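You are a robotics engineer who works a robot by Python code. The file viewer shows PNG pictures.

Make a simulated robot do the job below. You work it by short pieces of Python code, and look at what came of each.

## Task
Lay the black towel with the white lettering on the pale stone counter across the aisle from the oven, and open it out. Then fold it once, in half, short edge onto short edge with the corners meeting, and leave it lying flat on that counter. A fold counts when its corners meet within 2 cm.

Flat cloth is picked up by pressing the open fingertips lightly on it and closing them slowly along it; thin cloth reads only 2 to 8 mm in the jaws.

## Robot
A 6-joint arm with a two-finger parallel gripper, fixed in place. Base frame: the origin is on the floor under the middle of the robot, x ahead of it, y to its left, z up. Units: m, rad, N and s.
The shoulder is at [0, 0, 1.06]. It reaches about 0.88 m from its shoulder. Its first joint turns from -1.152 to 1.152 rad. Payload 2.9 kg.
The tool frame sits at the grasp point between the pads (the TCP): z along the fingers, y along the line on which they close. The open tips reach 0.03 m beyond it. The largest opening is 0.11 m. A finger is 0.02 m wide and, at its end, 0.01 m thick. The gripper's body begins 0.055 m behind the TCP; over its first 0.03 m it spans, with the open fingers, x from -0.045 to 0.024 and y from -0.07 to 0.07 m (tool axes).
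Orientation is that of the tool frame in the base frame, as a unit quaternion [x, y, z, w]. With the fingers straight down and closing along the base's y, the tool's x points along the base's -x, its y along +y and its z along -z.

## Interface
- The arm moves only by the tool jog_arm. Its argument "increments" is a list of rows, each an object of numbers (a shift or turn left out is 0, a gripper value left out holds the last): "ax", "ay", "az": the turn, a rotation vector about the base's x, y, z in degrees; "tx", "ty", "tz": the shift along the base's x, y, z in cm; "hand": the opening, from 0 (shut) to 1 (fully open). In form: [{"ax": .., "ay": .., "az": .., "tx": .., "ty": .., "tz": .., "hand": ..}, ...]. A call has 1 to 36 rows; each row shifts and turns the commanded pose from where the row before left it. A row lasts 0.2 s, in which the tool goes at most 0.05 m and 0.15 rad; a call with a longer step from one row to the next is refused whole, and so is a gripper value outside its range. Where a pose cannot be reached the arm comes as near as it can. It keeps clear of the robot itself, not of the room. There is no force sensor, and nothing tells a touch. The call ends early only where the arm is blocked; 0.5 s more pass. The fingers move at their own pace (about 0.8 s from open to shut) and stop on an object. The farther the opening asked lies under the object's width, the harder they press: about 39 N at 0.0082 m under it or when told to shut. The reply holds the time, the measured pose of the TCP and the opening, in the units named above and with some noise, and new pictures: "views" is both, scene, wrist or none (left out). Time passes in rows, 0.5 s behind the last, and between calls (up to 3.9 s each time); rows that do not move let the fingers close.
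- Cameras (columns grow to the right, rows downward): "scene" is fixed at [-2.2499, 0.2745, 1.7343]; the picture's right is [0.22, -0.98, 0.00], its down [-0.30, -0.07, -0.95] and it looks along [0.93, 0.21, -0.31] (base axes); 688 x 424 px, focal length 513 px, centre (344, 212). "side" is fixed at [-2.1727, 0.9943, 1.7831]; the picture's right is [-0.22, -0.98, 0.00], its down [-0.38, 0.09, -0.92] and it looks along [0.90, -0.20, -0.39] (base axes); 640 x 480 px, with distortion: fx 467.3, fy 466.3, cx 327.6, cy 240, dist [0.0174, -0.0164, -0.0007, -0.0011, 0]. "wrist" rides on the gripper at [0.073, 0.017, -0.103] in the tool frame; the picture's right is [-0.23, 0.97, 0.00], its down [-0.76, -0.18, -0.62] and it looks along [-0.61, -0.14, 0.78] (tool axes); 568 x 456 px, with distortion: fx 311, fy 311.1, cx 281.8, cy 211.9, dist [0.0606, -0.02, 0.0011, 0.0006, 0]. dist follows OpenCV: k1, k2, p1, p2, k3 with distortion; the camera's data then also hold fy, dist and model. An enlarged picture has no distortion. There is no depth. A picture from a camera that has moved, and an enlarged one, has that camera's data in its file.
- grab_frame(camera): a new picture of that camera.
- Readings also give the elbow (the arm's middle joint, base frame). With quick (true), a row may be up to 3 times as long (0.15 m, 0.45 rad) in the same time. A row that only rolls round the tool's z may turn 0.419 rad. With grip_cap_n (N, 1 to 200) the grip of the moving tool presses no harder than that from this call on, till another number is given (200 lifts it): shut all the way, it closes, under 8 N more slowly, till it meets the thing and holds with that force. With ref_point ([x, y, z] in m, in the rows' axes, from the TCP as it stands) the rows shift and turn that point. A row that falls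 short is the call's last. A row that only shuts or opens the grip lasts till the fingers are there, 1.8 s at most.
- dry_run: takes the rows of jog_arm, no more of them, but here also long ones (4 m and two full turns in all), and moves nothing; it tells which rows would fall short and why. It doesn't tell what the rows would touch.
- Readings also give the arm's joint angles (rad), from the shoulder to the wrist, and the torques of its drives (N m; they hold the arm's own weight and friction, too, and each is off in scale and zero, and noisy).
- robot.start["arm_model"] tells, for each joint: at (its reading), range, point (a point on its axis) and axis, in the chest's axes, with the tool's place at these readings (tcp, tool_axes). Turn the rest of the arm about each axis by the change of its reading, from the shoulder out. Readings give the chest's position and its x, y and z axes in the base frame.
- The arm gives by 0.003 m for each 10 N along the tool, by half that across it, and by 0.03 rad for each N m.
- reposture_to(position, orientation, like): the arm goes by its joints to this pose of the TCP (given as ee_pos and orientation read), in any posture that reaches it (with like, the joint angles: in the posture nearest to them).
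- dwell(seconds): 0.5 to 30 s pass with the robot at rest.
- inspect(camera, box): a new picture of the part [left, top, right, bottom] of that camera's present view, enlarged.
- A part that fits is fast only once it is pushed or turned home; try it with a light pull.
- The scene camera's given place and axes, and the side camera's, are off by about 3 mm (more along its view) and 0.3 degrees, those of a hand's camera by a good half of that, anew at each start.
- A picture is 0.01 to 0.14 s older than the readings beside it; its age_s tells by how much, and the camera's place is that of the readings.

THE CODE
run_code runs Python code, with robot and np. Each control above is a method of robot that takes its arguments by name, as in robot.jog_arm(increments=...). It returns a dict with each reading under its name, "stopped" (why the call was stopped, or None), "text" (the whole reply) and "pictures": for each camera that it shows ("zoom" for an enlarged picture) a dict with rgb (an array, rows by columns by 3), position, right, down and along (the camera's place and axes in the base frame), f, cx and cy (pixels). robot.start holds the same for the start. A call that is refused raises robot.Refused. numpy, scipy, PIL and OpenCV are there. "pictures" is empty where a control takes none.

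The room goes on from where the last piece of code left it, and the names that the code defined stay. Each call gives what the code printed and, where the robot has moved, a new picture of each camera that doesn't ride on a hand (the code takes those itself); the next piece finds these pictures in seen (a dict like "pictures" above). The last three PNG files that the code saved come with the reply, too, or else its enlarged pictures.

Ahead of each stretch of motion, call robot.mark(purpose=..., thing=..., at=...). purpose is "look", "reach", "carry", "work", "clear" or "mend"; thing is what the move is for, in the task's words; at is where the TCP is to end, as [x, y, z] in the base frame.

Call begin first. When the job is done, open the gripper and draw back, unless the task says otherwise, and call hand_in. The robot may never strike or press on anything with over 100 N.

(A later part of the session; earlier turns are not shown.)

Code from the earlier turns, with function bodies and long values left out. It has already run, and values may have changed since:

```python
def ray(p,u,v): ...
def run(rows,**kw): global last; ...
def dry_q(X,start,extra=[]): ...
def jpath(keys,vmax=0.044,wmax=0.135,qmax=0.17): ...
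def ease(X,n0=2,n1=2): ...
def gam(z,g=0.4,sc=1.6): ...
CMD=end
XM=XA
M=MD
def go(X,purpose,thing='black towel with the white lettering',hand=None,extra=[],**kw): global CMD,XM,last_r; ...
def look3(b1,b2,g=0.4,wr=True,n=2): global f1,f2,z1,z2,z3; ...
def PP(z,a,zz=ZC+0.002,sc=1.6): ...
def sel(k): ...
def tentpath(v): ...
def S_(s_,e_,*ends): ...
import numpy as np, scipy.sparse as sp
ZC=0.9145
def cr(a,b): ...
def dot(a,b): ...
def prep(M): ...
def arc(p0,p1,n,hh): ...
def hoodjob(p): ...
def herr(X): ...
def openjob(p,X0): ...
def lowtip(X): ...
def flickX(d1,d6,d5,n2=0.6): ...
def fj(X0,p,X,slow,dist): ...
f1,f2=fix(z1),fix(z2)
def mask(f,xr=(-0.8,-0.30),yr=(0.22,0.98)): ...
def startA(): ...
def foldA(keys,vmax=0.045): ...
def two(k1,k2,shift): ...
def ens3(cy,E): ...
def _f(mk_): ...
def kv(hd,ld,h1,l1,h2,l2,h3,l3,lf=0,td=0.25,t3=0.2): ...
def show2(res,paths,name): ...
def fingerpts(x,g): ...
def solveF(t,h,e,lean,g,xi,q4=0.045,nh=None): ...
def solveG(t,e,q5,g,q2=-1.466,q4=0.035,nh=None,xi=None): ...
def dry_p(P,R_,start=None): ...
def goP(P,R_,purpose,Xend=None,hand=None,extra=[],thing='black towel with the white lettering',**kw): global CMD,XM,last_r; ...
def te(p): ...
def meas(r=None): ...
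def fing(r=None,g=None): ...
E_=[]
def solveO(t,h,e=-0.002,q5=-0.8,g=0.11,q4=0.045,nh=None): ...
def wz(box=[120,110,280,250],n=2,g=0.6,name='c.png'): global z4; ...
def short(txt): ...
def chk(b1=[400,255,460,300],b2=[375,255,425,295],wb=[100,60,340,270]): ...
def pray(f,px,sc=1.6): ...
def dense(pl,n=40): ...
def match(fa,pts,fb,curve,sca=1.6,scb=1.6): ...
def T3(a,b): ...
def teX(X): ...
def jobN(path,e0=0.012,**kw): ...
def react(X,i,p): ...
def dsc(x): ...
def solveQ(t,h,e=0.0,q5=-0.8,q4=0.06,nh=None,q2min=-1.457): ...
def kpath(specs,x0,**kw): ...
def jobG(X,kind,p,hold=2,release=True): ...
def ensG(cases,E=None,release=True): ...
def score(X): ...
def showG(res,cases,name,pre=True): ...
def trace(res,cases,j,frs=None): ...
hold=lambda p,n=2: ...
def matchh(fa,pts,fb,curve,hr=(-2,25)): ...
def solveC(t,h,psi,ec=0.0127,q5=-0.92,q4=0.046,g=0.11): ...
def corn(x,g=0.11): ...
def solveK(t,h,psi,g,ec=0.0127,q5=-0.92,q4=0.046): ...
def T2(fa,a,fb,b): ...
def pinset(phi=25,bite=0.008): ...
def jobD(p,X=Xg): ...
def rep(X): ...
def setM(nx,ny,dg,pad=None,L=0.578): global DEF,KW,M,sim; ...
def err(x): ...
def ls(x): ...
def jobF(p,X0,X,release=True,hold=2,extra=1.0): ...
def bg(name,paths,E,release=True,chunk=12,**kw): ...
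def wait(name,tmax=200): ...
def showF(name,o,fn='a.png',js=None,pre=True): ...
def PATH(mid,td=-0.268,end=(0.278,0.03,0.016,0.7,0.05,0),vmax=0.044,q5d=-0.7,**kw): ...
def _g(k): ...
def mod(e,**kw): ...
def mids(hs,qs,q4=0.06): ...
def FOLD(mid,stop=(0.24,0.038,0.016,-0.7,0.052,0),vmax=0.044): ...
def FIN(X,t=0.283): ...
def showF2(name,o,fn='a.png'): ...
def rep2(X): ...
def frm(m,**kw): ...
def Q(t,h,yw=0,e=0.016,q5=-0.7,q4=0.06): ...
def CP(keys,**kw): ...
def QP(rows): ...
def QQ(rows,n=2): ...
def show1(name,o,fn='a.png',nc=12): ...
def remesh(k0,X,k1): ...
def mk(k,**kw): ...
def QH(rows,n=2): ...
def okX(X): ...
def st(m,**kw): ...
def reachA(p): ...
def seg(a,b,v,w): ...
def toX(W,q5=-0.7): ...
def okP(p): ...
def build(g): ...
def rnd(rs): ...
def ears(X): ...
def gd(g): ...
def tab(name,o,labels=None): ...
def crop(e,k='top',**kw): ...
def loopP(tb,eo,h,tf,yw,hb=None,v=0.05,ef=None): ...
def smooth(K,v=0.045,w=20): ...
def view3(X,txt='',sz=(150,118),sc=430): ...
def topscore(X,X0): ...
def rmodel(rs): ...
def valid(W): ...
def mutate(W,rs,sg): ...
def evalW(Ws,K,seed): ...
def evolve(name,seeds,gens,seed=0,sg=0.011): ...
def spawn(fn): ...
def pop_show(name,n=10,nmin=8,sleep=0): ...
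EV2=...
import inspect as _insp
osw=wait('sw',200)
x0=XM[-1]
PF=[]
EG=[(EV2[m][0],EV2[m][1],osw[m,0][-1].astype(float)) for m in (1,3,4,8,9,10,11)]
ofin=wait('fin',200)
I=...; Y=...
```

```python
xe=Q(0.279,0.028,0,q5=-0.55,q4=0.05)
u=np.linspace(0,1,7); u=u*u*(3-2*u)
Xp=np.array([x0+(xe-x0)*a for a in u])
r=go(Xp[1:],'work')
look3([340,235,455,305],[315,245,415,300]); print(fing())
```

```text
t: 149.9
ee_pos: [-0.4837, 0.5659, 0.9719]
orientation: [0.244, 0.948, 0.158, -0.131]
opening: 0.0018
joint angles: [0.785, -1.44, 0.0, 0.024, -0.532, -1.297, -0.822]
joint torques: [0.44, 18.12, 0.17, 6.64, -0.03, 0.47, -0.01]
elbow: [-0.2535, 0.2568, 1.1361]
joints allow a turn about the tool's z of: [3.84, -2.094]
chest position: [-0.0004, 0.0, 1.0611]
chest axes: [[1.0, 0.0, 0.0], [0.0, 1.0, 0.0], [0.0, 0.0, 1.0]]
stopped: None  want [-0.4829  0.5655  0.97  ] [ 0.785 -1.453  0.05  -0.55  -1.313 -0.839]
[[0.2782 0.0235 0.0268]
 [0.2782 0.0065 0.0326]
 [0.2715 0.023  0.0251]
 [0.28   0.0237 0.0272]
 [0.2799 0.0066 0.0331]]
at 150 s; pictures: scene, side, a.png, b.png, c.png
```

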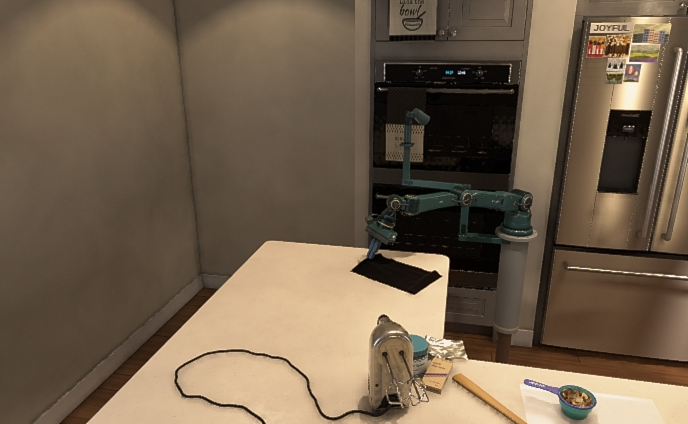

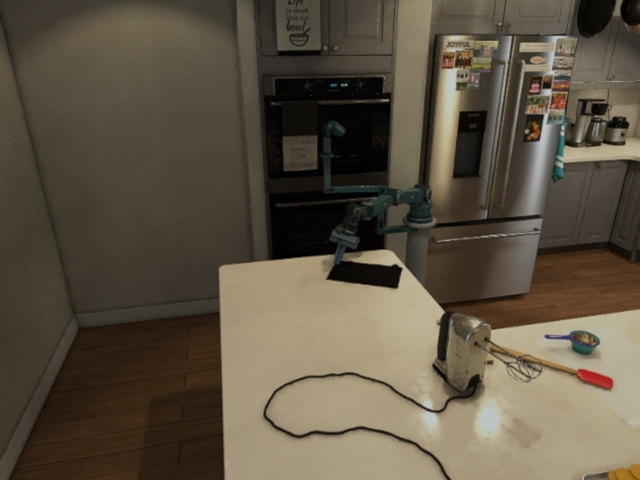

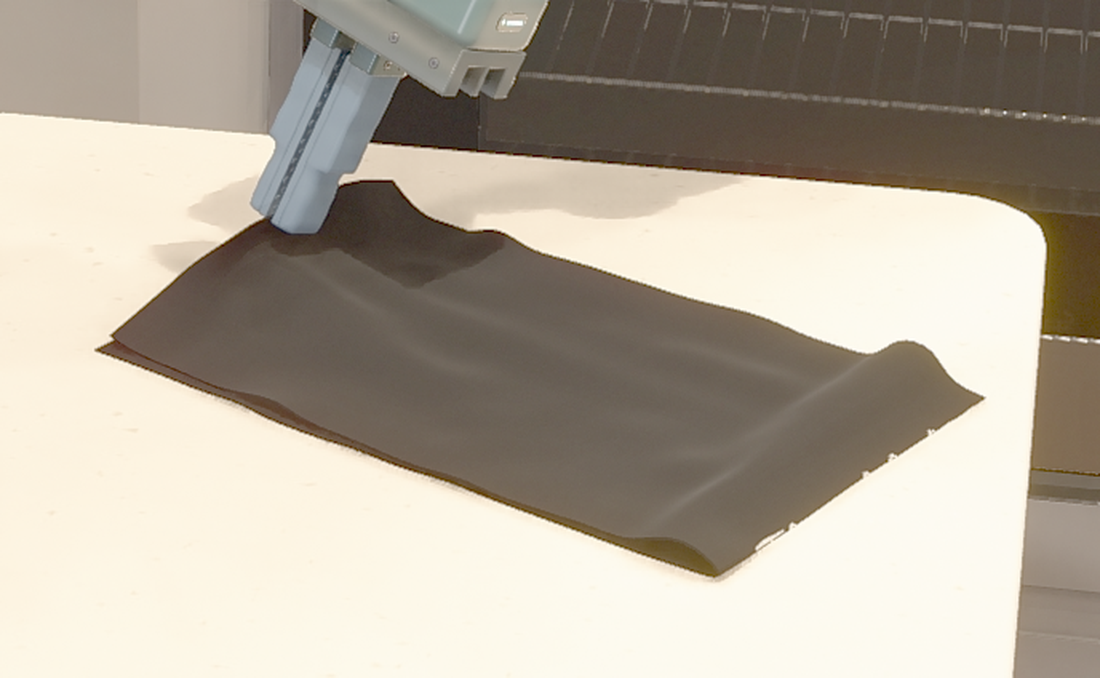

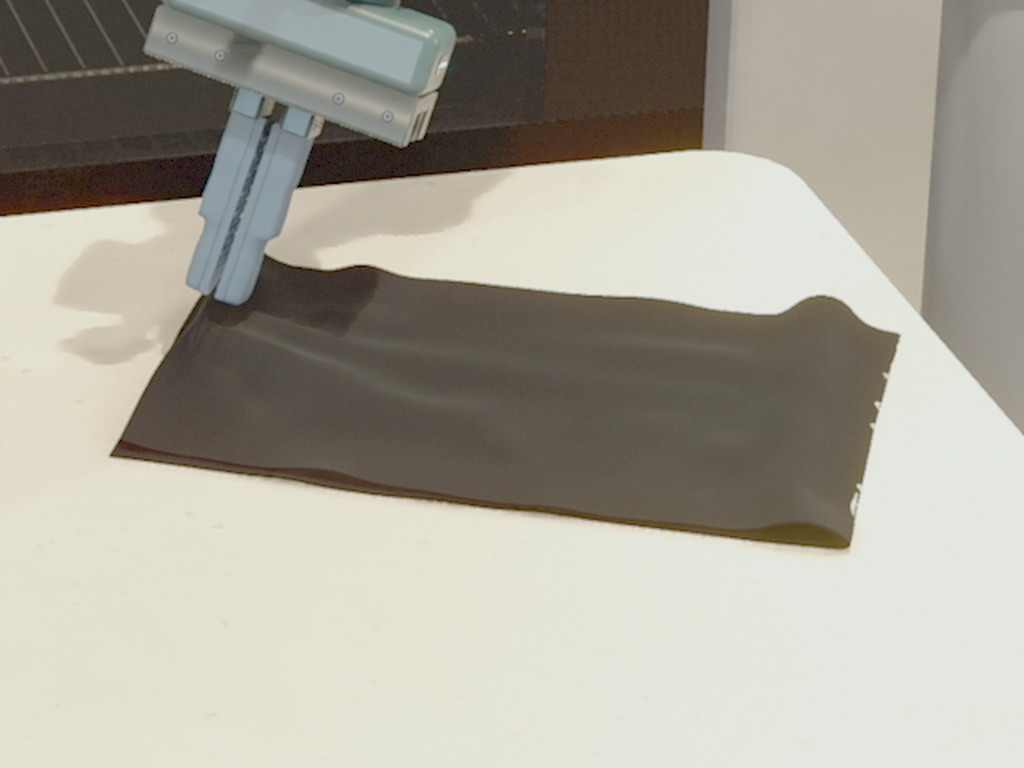

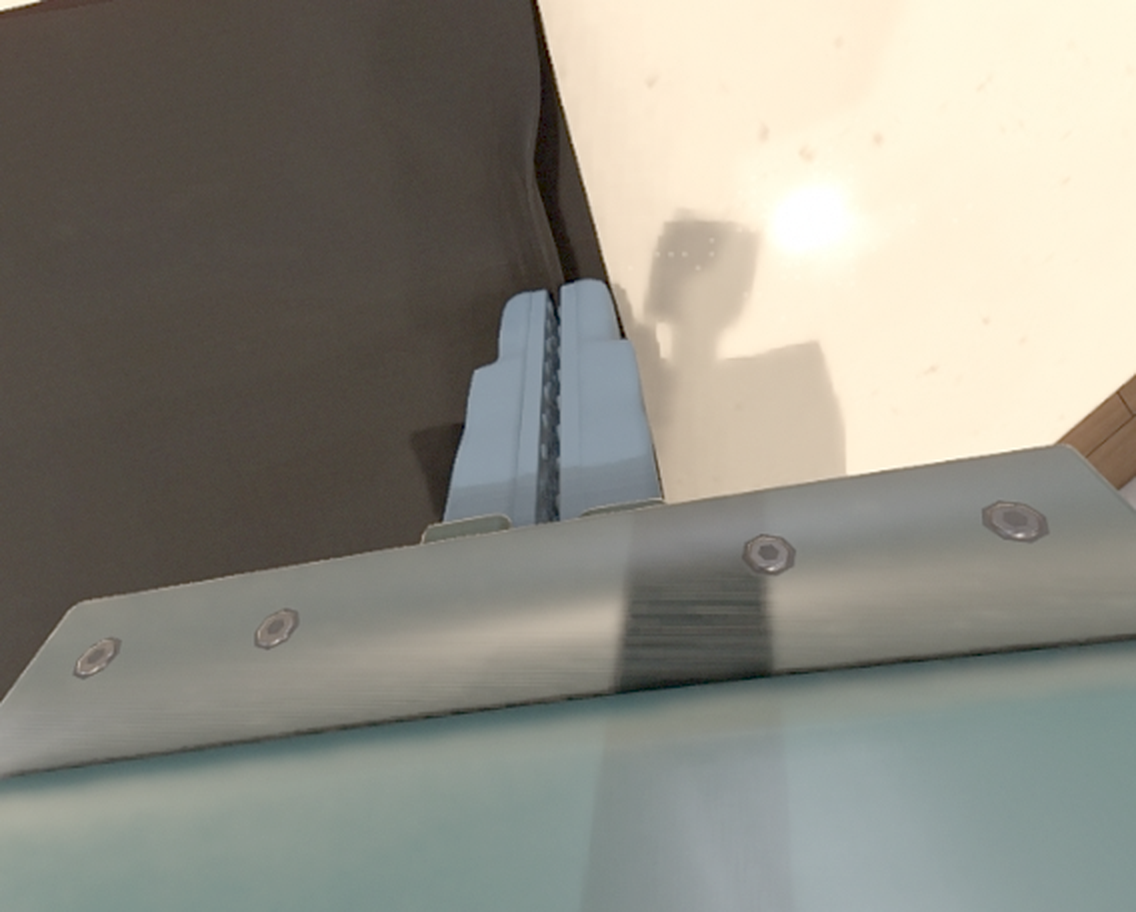

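```python
print('A2',T3((111,337),(120,440)))
print('B2',T3((95,350),(109,457)))
print('hump outer top',T3((668,537),(800,522)))
print('fold outer',T3((717,576),(850,547)))
print('fold inner',T3((985,398),(899,334)))
print('hump inner top',T3((908,341),(822,296)))
print('wrinkle inner top',T3((492,231),(360,265)))
for h_ in (0.015,0.02,0.025,0.03,0.035): print('A1 if h',h_,(te(PP(f1,(392,181),ZC+h_))*1000).round(0))
# inner edge silhouette in the side view, e~103
def onplane(f,px,e):
    a=te(PP(f,px,ZC+0.0))[0]; b=te(PP(f,px,ZC+0.05))[0]; k=(e-a[1])/(b[1]-a[1]); return (a+k*(b-a))*1000
pts=[(899,334),(872,328),(858,316),(840,301),(822,296),(805,301),(790,313),(770,315),(730,312),(690,305),(650,298),(600,295),(500,286),(410,277),(385,271),(360,265),(330,270),(300,268),(280,264),(266,255)]
E_=np.array([onplane(f2,p,0.102+0.005*i/len(pts)) for i,p in enumerate(pts)]); print(E_.round(0)[:,[0,2]].T)
print('arc',np.linalg.norm(np.diff(E_,axis=0),axis=1).sum(), 'span',E_[-1,0]-E_[0,0])
```

```text
A2 (array([296.8, -70.7,   4.7]), 0.0003)
B2 (array([299.6, -77.2,   0.4]), 0.0006)
hump outer top (array([ 31. , -90.4,  13.5]), 0.0005)
fold outer (array([ 12.3, -87.4,   3.6]), 0.0002)
fold inner (array([ 12.1, 101.8,   1. ]), 0.0001)
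hump inner top (array([43.8, 97.9, 16.6]), 0.0002)
wrinkle inner top (array([236. , 100.1,   7.6]), 0.0001)
A1 if h 0.015 [[287. 102.  15.]]
A1 if h 0.02 [[281.  93.  20.]]
A1 if h 0.025 [[274.  83.  25.]]
A1 if h 0.03 [[267.  74.  30.]]
A1 if h 0.035 [[261.  64.  35.]]
Traceback (most recent call last):
  File "code283", line 13, in <module>
    E_=np.array([onplane(f2,p,0.102+0.005*i/len(pts)) for i,p in enumerate(pts)]); print(E_.round(0)[:,[0,2]].T)
                 ~~~~~~~^^^^^^^^^^^^^^^^^^^^^^^^^^^^^
  File "code283", line 11, in onplane
    a=te(PP(f,px,ZC+0.0))[0]; b=te(PP(f,px,ZC+0.05))[0]; k=(e-a[1])/(b[1]-a[1]); return (a+k*(b-a))*1000
         ~~^^^^^^^^^^^^^
  File "code112", line 3, in PP
    def PP(z,a,zz=ZC+0.002,sc=1.6): return np.array(onplane(z,(a[0]+0.5)/sc-0.5,(a[1]+0.5)/sc-0.5,zz)).round(4)
                                                    ~~~~~~~^^^^^^^^^^^^^^^^^^^^^^^^^^^^^^^^^^^^^^^^^^
TypeError: onplane() takes 3 positional arguments but 4 were given
at 150 s; pictures: none, as the robot has not moved
```

```python
def onplane(p,u,v,val,ax=2):
    o,d=ray(p,u,v);return o+d*(val-o[ax])/d[ax]
def one(f,px,e):
    a=te(PP(f,px,ZC+0.0))[0]; b=te(PP(f,px,ZC+0.05))[0]; k=(e-a[1])/(b[1]-a[1]); return (a+k*(b-a))*1000
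E_=np.array([one(f2,p,0.101+0.004*i/len(pts)) for i,p in enumerate(pts)]); print(E_.round(0)[:,[0,2]].T)
print('arc',np.linalg.norm(np.diff(E_,axis=0),axis=1).sum(), 'span',E_[-1,0]-E_[0,0])
print(one(f1,(392,181),0.105))
pts1=[(985,398),(960,385),(945,368),(925,346),(908,341),(890,345),(870,353),(840,348),(800,332),(760,315),(700,300),(600,270),(540,251),(510,236),(492,231),(470,231),(440,222),(420,212),(405,197),(392,181)]
E1_=np.array([one(f1,p,0.101+0.004*i/len(pts1)) for i,p in enumerate(pts1)]); print(E1_.round(0)[:,[0,2]].T)
print('arc',np.linalg.norm(np.diff(E1_,axis=0),axis=1).sum(), 'span',E1_[-1,0]-E1_[0,0])
```

```text
[[ 12.  23.  29.  37.  44.  51.  57.  65.  81.  98. 115. 135. 177. 215. 226. 237. 250. 262. 271. 277.]
 [  1.   3.   7.  13.  14.  11.   5.   3.   3.   4.   5.   4.   3.   3.   4.   6.   2.   1.   2.   5.]]
arc 274.5111249296237 span 265.23394603927625
[289.2031 105.      13.5796]
[[ 12.  22.  29.  39.  46.  54.  62.  75.  93. 112. 139. 186. 215. 230. 239. 249. 264. 274. 282. 289.]
 [  2.   4.   9.  15.  15.  11.   5.   3.   4.   6.   4.   4.   4.   6.   6.   3.   2.   4.   8.  14.]]
arc 288.1826839137676 span 277.4400974128
at 150 s; pictures: none, as the robot has not moved
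```

```python
x0=XM[-1]; xe=Q(0.2845,0.028,0,e=0.015,q5=-0.55,q4=0.05)
Xp=np.array([x0+(xe-x0)*a for a in (0.5,1.0)])
print(dry_q(Xp,CMD))
r=go(Xp,'work')
look3([340,235,455,305],[315,245,415,300]); print(fing())
```

```text
every row is in reach
t: 150.9
ee_pos: [-0.4804, 0.5706, 0.9706]
orientation: [0.247, 0.946, 0.163, -0.135]
opening: 0.0018
joint angles: [0.791, -1.44, 0.0, 0.021, -0.518, -1.281, -0.808]
joint torques: [0.18, 18.32, 0.13, 6.68, 0.12, 0.36, 0.08]
elbow: [-0.2519, 0.2563, 1.1395]
joints allow a turn about the tool's z of: [3.84, -2.094]
chest position: [-0.0004, 0.0, 1.0611]
chest axes: [[1.0, 0.0, 0.0], [0.0, 1.0, 0.0], [0.0, 0.0, 1.0]]
stopped: None  want [-0.4813  0.5704  0.9698] [ 0.789 -1.455  0.05  -0.55  -1.295 -0.84 ]
[[0.2842 0.0241 0.0255]
 [0.2842 0.0071 0.0316]
 [0.2774 0.0235 0.0239]
 [0.2859 0.0242 0.026 ]
 [0.2859 0.0073 0.032 ]]
at 151 s; pictures: scene, side, a.png, b.png, c.png
```

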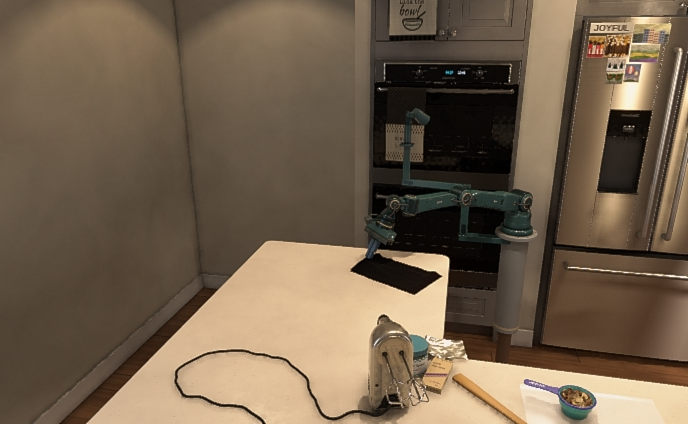

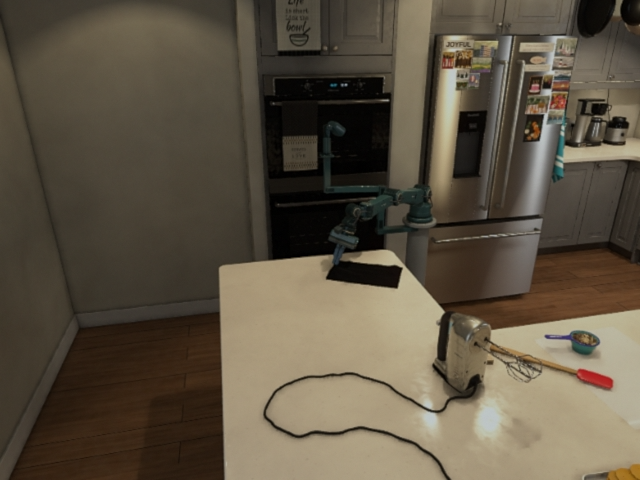

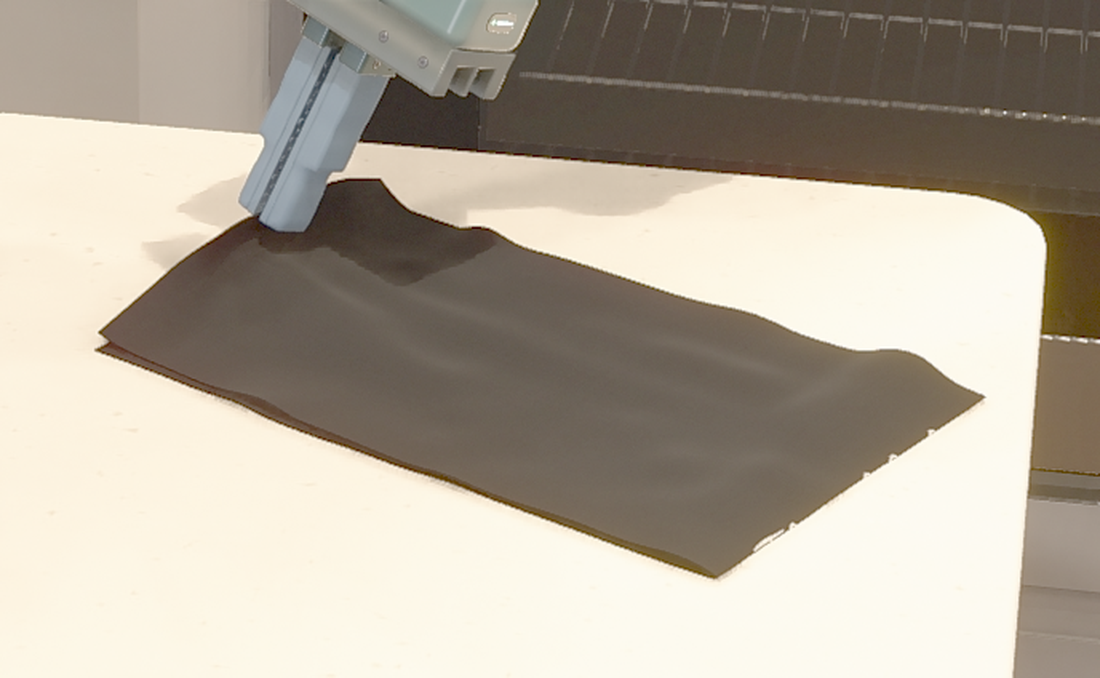

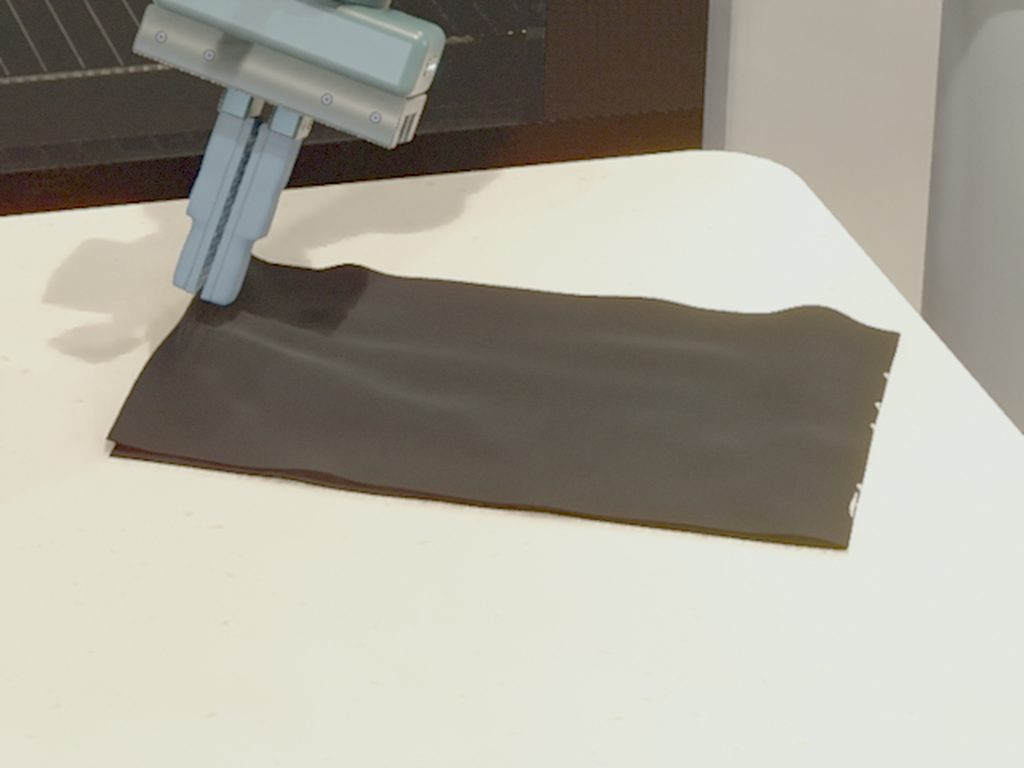

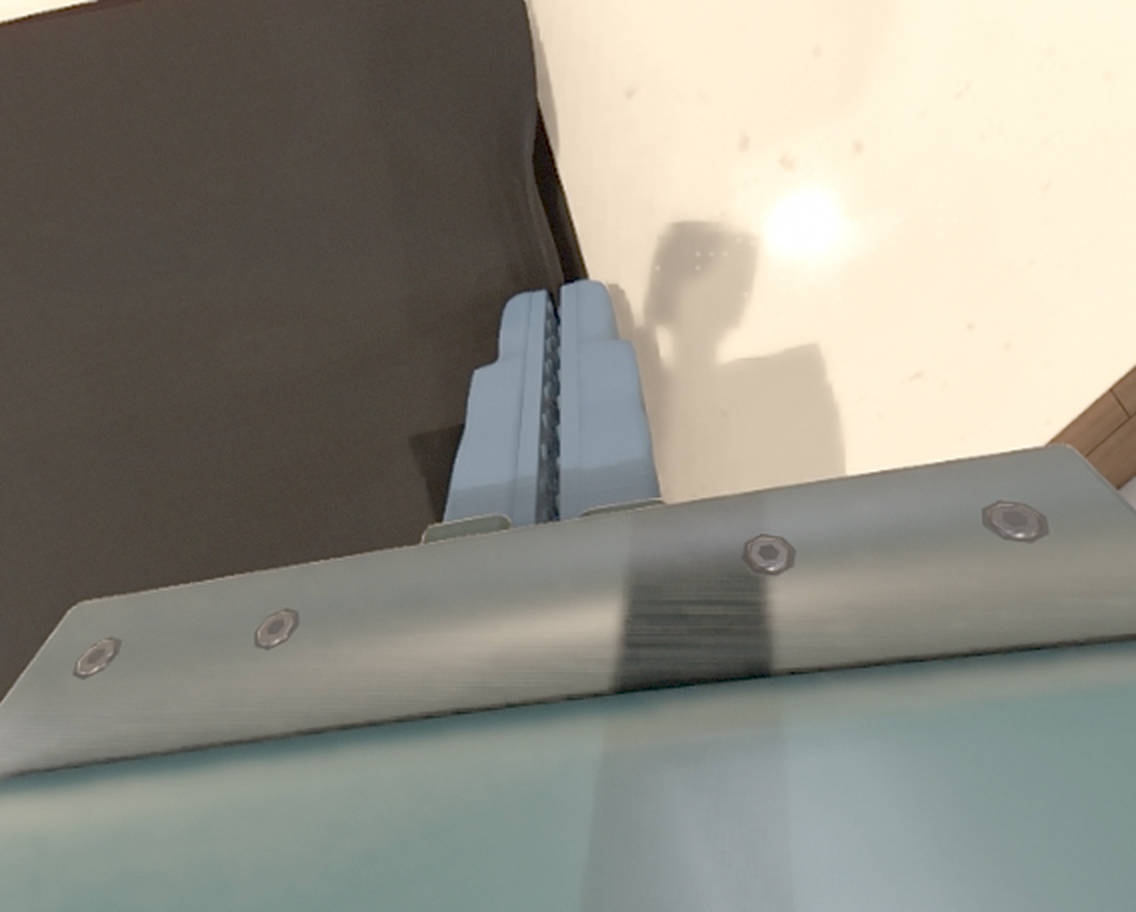

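```python
robot.mark(purpose='clear',thing='black towel with the white lettering',at=[float(v) for v in CMD[0]])
r=run([{'hand':0.15},{'hand':0.35},{'hand':0.55}],views='none')
look3([340,235,455,305],[315,245,415,300]); print(fing())
```

```text
t: 152.5
ee_pos: [-0.4805, 0.5706, 0.9708]
orientation: [0.247, 0.946, 0.163, -0.135]
opening: 0.061
joint angles: [0.791, -1.44, 0.0, 0.021, -0.518, -1.281, -0.808]
joint torques: [0.33, 18.46, 0.19, 6.3, 0.05, 0.39, 0.03]
elbow: [-0.2519, 0.2563, 1.1395]
joints allow a turn about the tool's z of: [3.84, -2.094]
chest position: [-0.0004, 0.0, 1.0611]
chest axes: [[1.0, 0.0, 0.0], [0.0, 1.0, 0.0], [0.0, 0.0, 1.0]]
[[0.2842 0.0241 0.0255]
 [0.2842 0.0071 0.0316]
 [0.2774 0.0235 0.0239]
 [0.2859 0.0242 0.026 ]
 [0.2859 0.0073 0.032 ]]
at 153 s; pictures: scene, side, a.png, b.png, c.png
```

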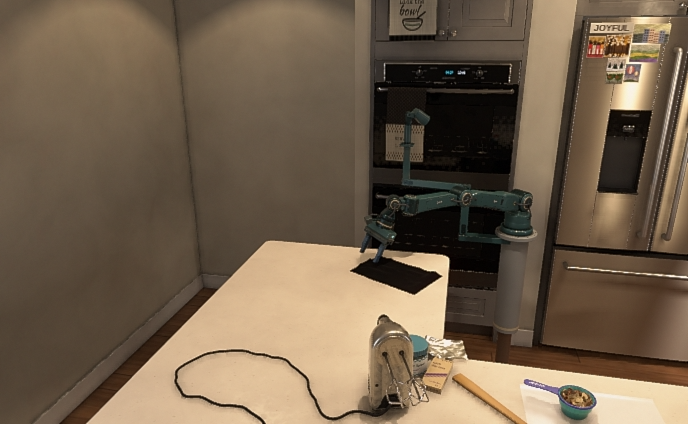

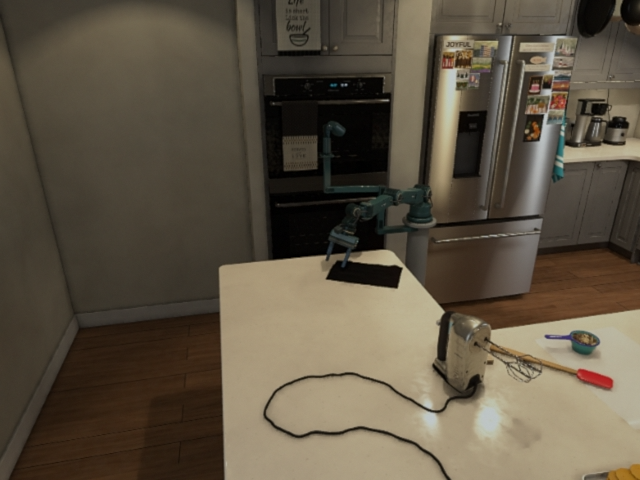

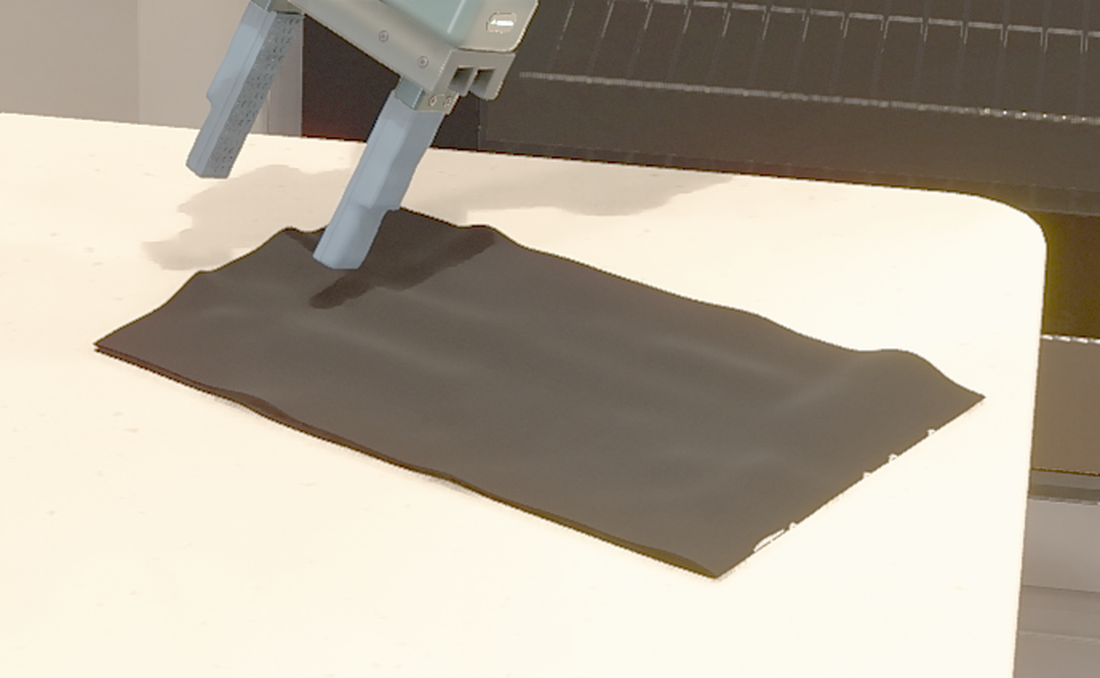

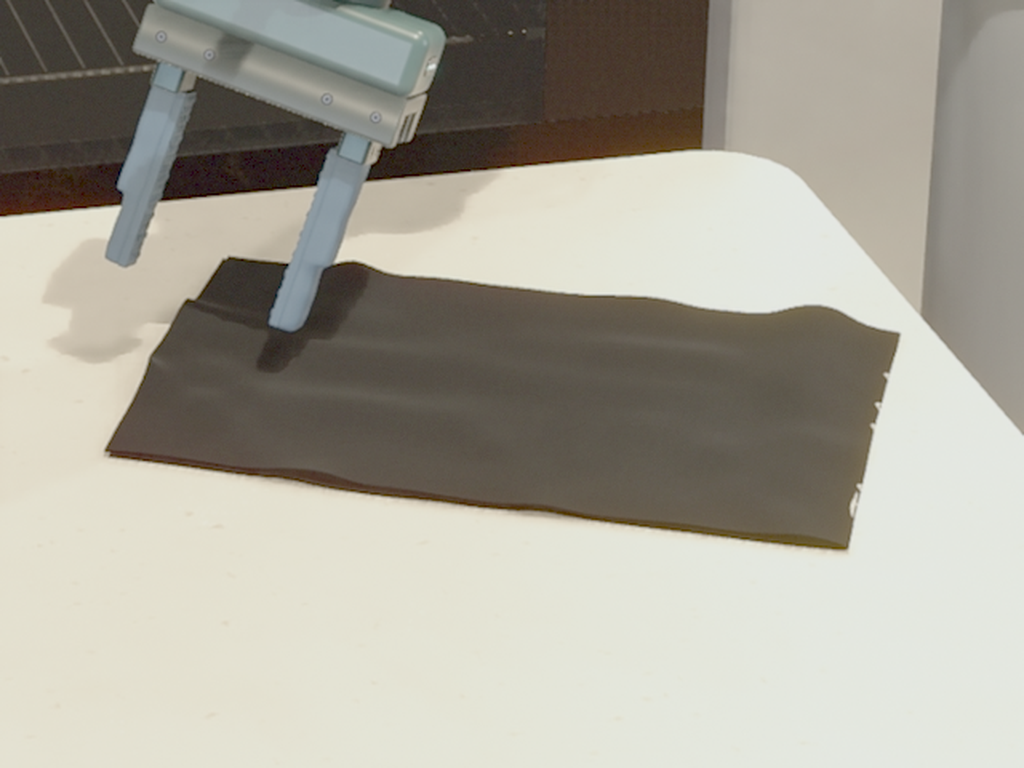

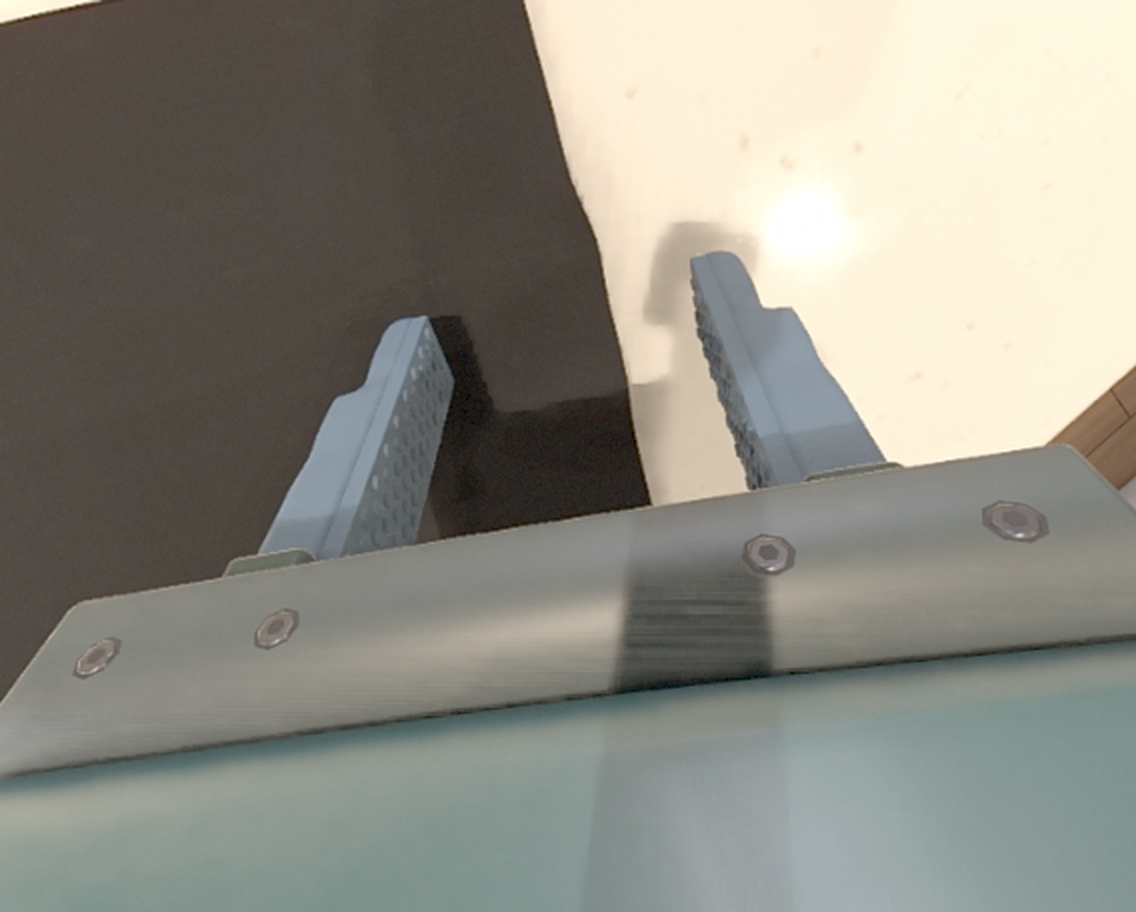

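```python
x0=XM[-1]
k1=Q(0.285,0.085,0,e=0.02,q5=-0.75,q4=0.06); k2=Q(0.29,0.22,0,e=0.06,q5=-0.9,q4=0.12)
for k in (x0,k1,k2): print(dsc(k))
Xr=ease(jpath([x0,k1,k2],vmax=0.04),2,2)
for x in Xr: print(dsc(x))
print(dry_q(Xr[1:],CMD))
```

```text
t,e,h [284.  15.  28.] lean 15 side 19 yaw 0 xel 20 q[ 0.79 -1.45  0.05 -0.55 -1.29 -0.84] det 1.4
t,e,h [285.  20.  85.] lean 18 side 21 yaw 0 xel 22 q[ 0.77 -1.38  0.06 -0.75 -1.3  -1.01] det 4.1
t,e,h [290.  60. 220.] lean 13 side 27 yaw 0 xel 28 q[ 0.82 -1.2   0.12 -0.9  -1.51 -1.21] det 7.6
t,e,h [284.  15.  28.] lean 15 side 19 yaw 0 xel 20 q[ 0.79 -1.45  0.05 -0.55 -1.29 -0.84] det 1.4
t,e,h [283.  16.  39.] lean 16 side 19 yaw -0 xel 20 q[ 0.78 -1.44  0.05 -0.61 -1.3  -0.88] det 2.1
t,e,h [283.  18.  61.] lean 17 side 20 yaw -0 xel 21 q[ 0.77 -1.41  0.06 -0.69 -1.3  -0.95] det 3.2
t,e,h [286.  21.  94.] lean 18 side 21 yaw 0 xel 23 q[ 0.77 -1.37  0.06 -0.77 -1.3  -1.03] det 4.3
t,e,h [288.  26. 127.] lean 18 side 23 yaw 1 xel 24 q[ 0.77 -1.32  0.07 -0.82 -1.32 -1.1 ] det 5.3
t,e,h [288.  35. 159.] lean 17 side 24 yaw 1 xel 25 q[ 0.78 -1.28  0.09 -0.86 -1.37 -1.15] det 6.3
t,e,h [288.  47. 190.] lean 15 side 26 yaw 1 xel 27 q[ 0.8  -1.24  0.1  -0.89 -1.43 -1.19] det 7.2
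t,e,h [289.  55. 210.] lean 14 side 27 yaw 0 xel 28 q[ 0.81 -1.21  0.11 -0.9  -1.48 -1.21] det 7.5
t,e,h [290.  60. 220.] lean 13 side 27 yaw 0 xel 28 q[ 0.82 -1.2   0.12 -0.9  -1.51 -1.21] det 7.6
every row is in reach
at 153 s; pictures: scene, side
```

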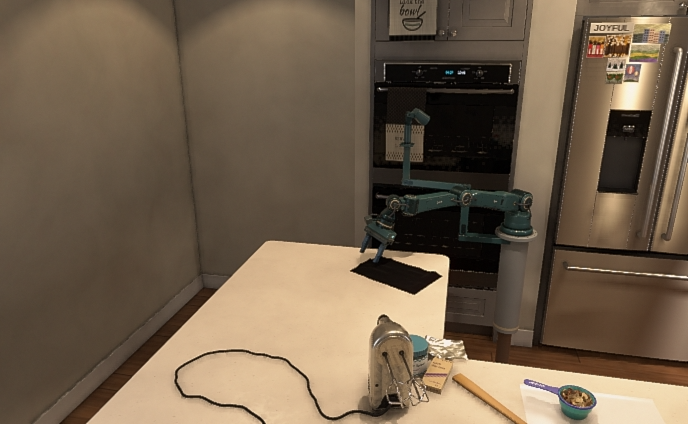

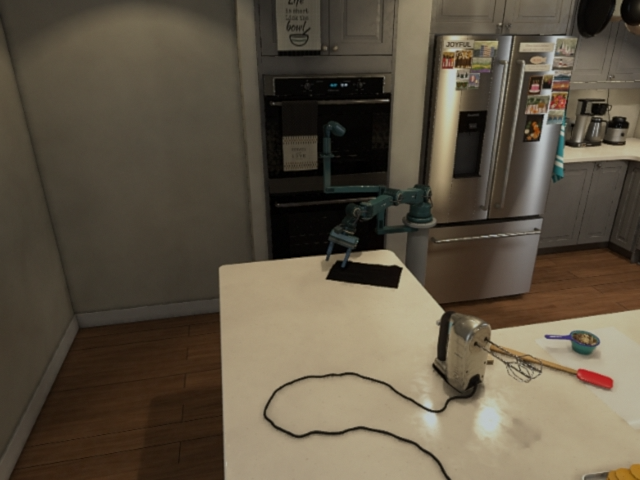

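```python
n=len(Xr)-1
r=go(Xr[1:],'clear',hand=np.r_[0.55,0.6,0.75,0.9,np.ones(n-4)])
look3([340,235,455,305],[315,245,415,300])
```

```text
t: 155.3
ee_pos: [-0.4343, 0.5573, 1.1613]
orientation: [0.251, 0.931, 0.162, -0.21]
opening: 0.1097
joint angles: [0.827, -1.196, 0.0, 0.12, -0.871, -1.51, -1.183]
joint torques: [0.2, 16.66, 0.1, 6.17, 0.18, 0.3, 0.0]
elbow: [-0.2241, 0.2426, 1.223]
joints allow a turn about the tool's z of: [4.189, -1.745]
chest position: [-0.0004, 0.0, 1.0611]
chest axes: [[1.0, 0.0, 0.0], [0.0, 1.0, 0.0], [0.0, 0.0, 1.0]]
stopped: None  want [-0.4345  0.5542  1.1603] [ 0.825 -1.196  0.12  -0.9   -1.51  -1.215]
at 155 s; pictures: scene, side, a.png, b.png, c.png
```

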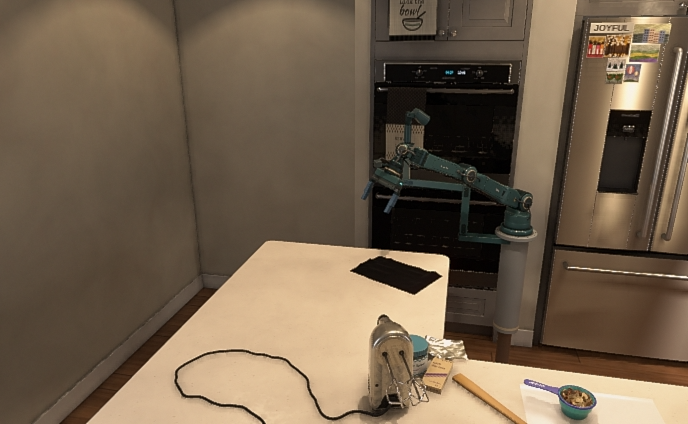

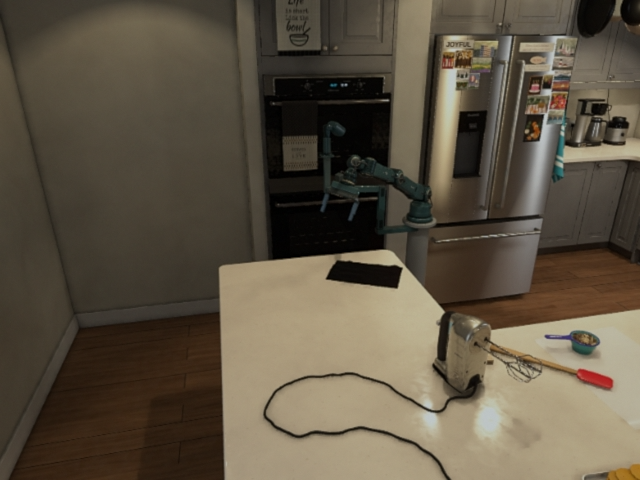

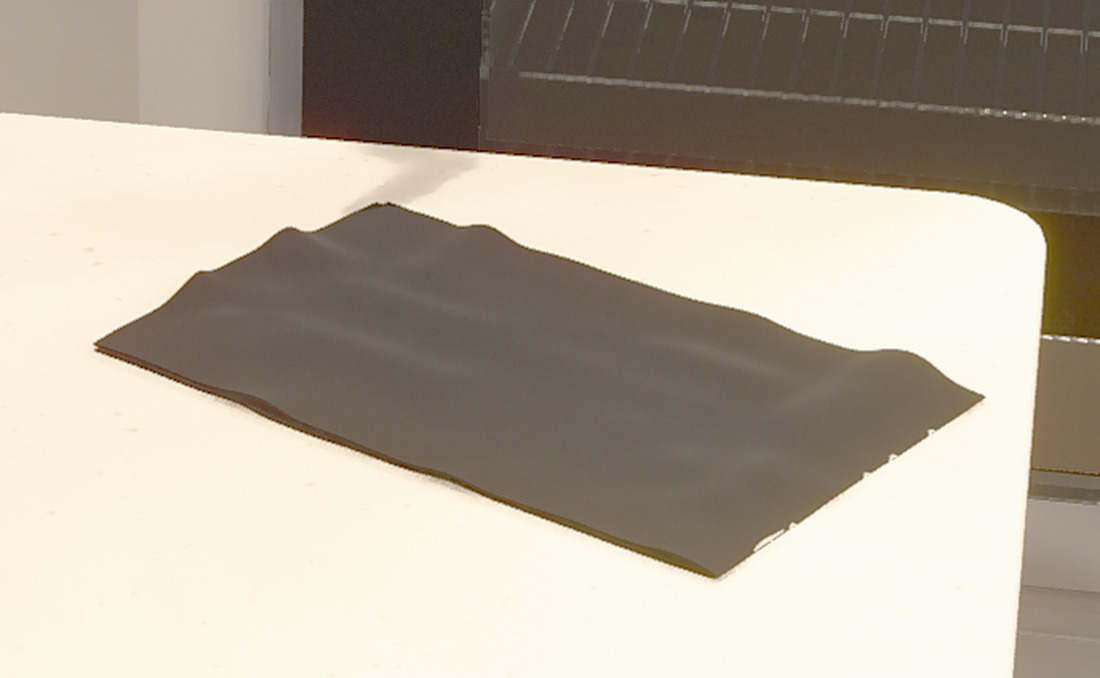

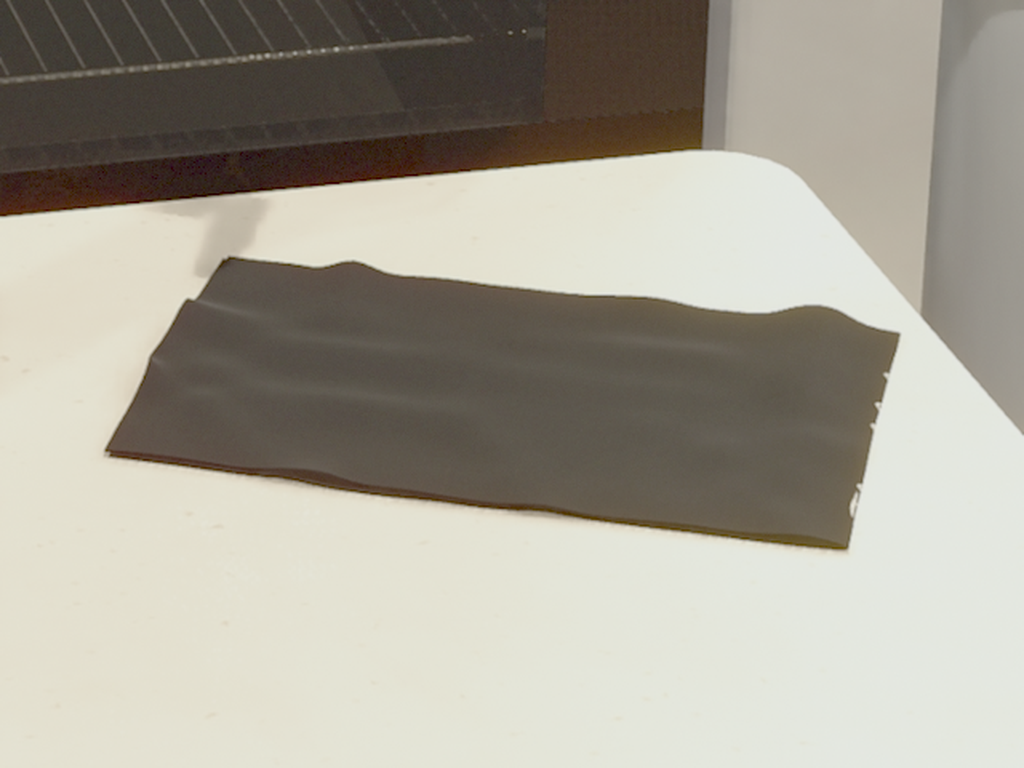

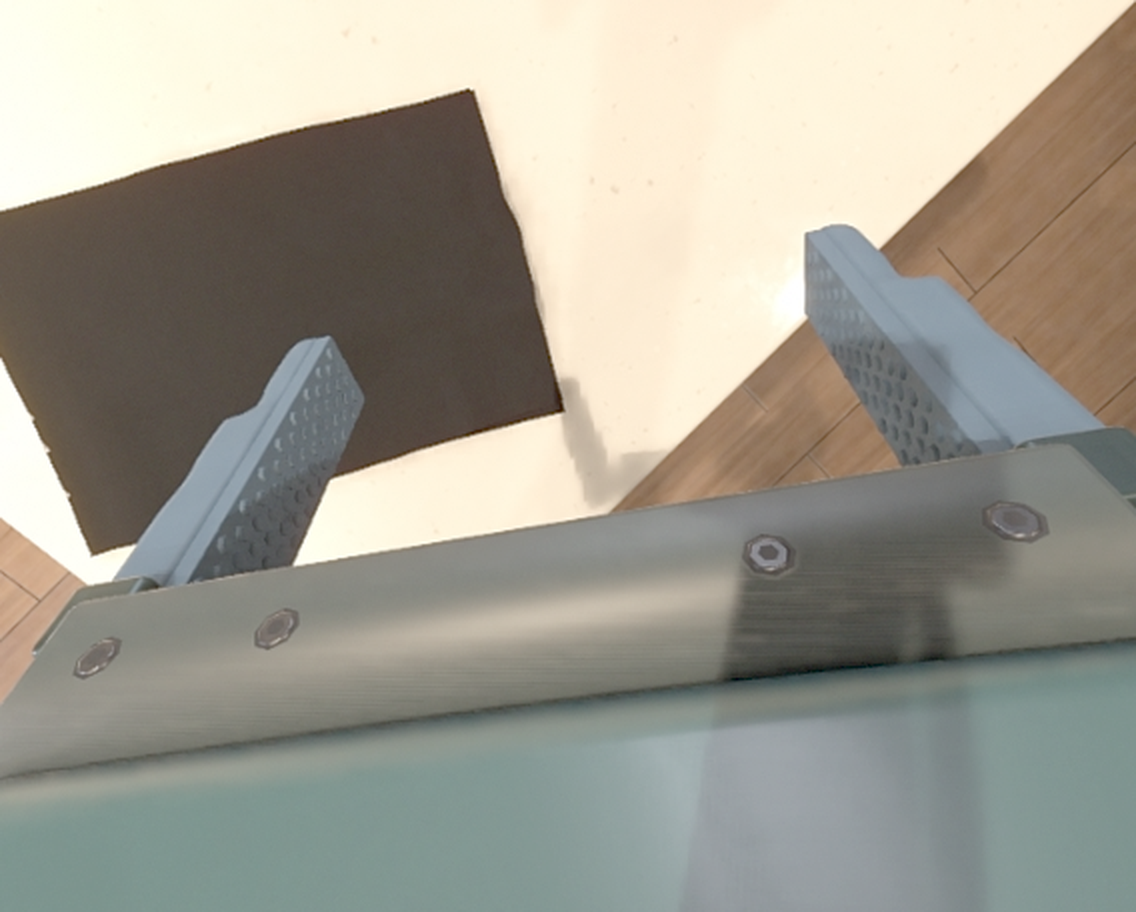

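```python
A2=T3((93,345),(105,452))[0]; B2=T3((95,350),(109,457))[0]
A1=T3((378,203),(224,260))[0]; B1=T3((388,203),(230,257))[0]
print('outer',A2,B2,np.linalg.norm(A2-B2)); print('inner',A1,B1,np.linalg.norm(A1-B1))
for nm,a_,b_ in (('ripple A',(289,227),(188,299)),('ripple inner',(482,225),(352,261)),('hump',(895,349),(815,305))): print(nm,T3(a_,b_))
from PIL import Image
now={c:robot.grab_frame(camera=c)['pictures'][c]['rgb'] for c in ('scene','side')}
for c,fn in (('scene','a.png'),('side','b.png')):
    a_=np.asarray(robot.start['pictures'][c]['rgb']); b_=np.asarray(now[c])
    im=np.vstack([a_,b_]).astype(float); im=(255*(im/255)**0.7).astype(np.uint8)
    Image.fromarray(im).resize((int(im.shape[1]*1.4),int(im.shape[0]*1.4)),Image.LANCZOS).save(fn)
zz=robot.inspect(camera='wrist',box=[200,25,320,225])['pictures']['zoom']; gam(zz,0.45).save('c.png')
```

```text
outer [301.4 -76.    1.7] [299.6 -77.2   0.4] 2.523885892824761
inner [295.  103.4   2.2] [293.5 108.6   1.1] 5.52268050859362
ripple A (array([296.7,  44. ,  11.5]), 0.0003)
ripple inner (array([238.9,  96.9,  10.6]), 0.0001)
hump (array([46. , 92. , 14.9]), 0.0001)
at 155 s; pictures: a.png, b.png, c.png
```

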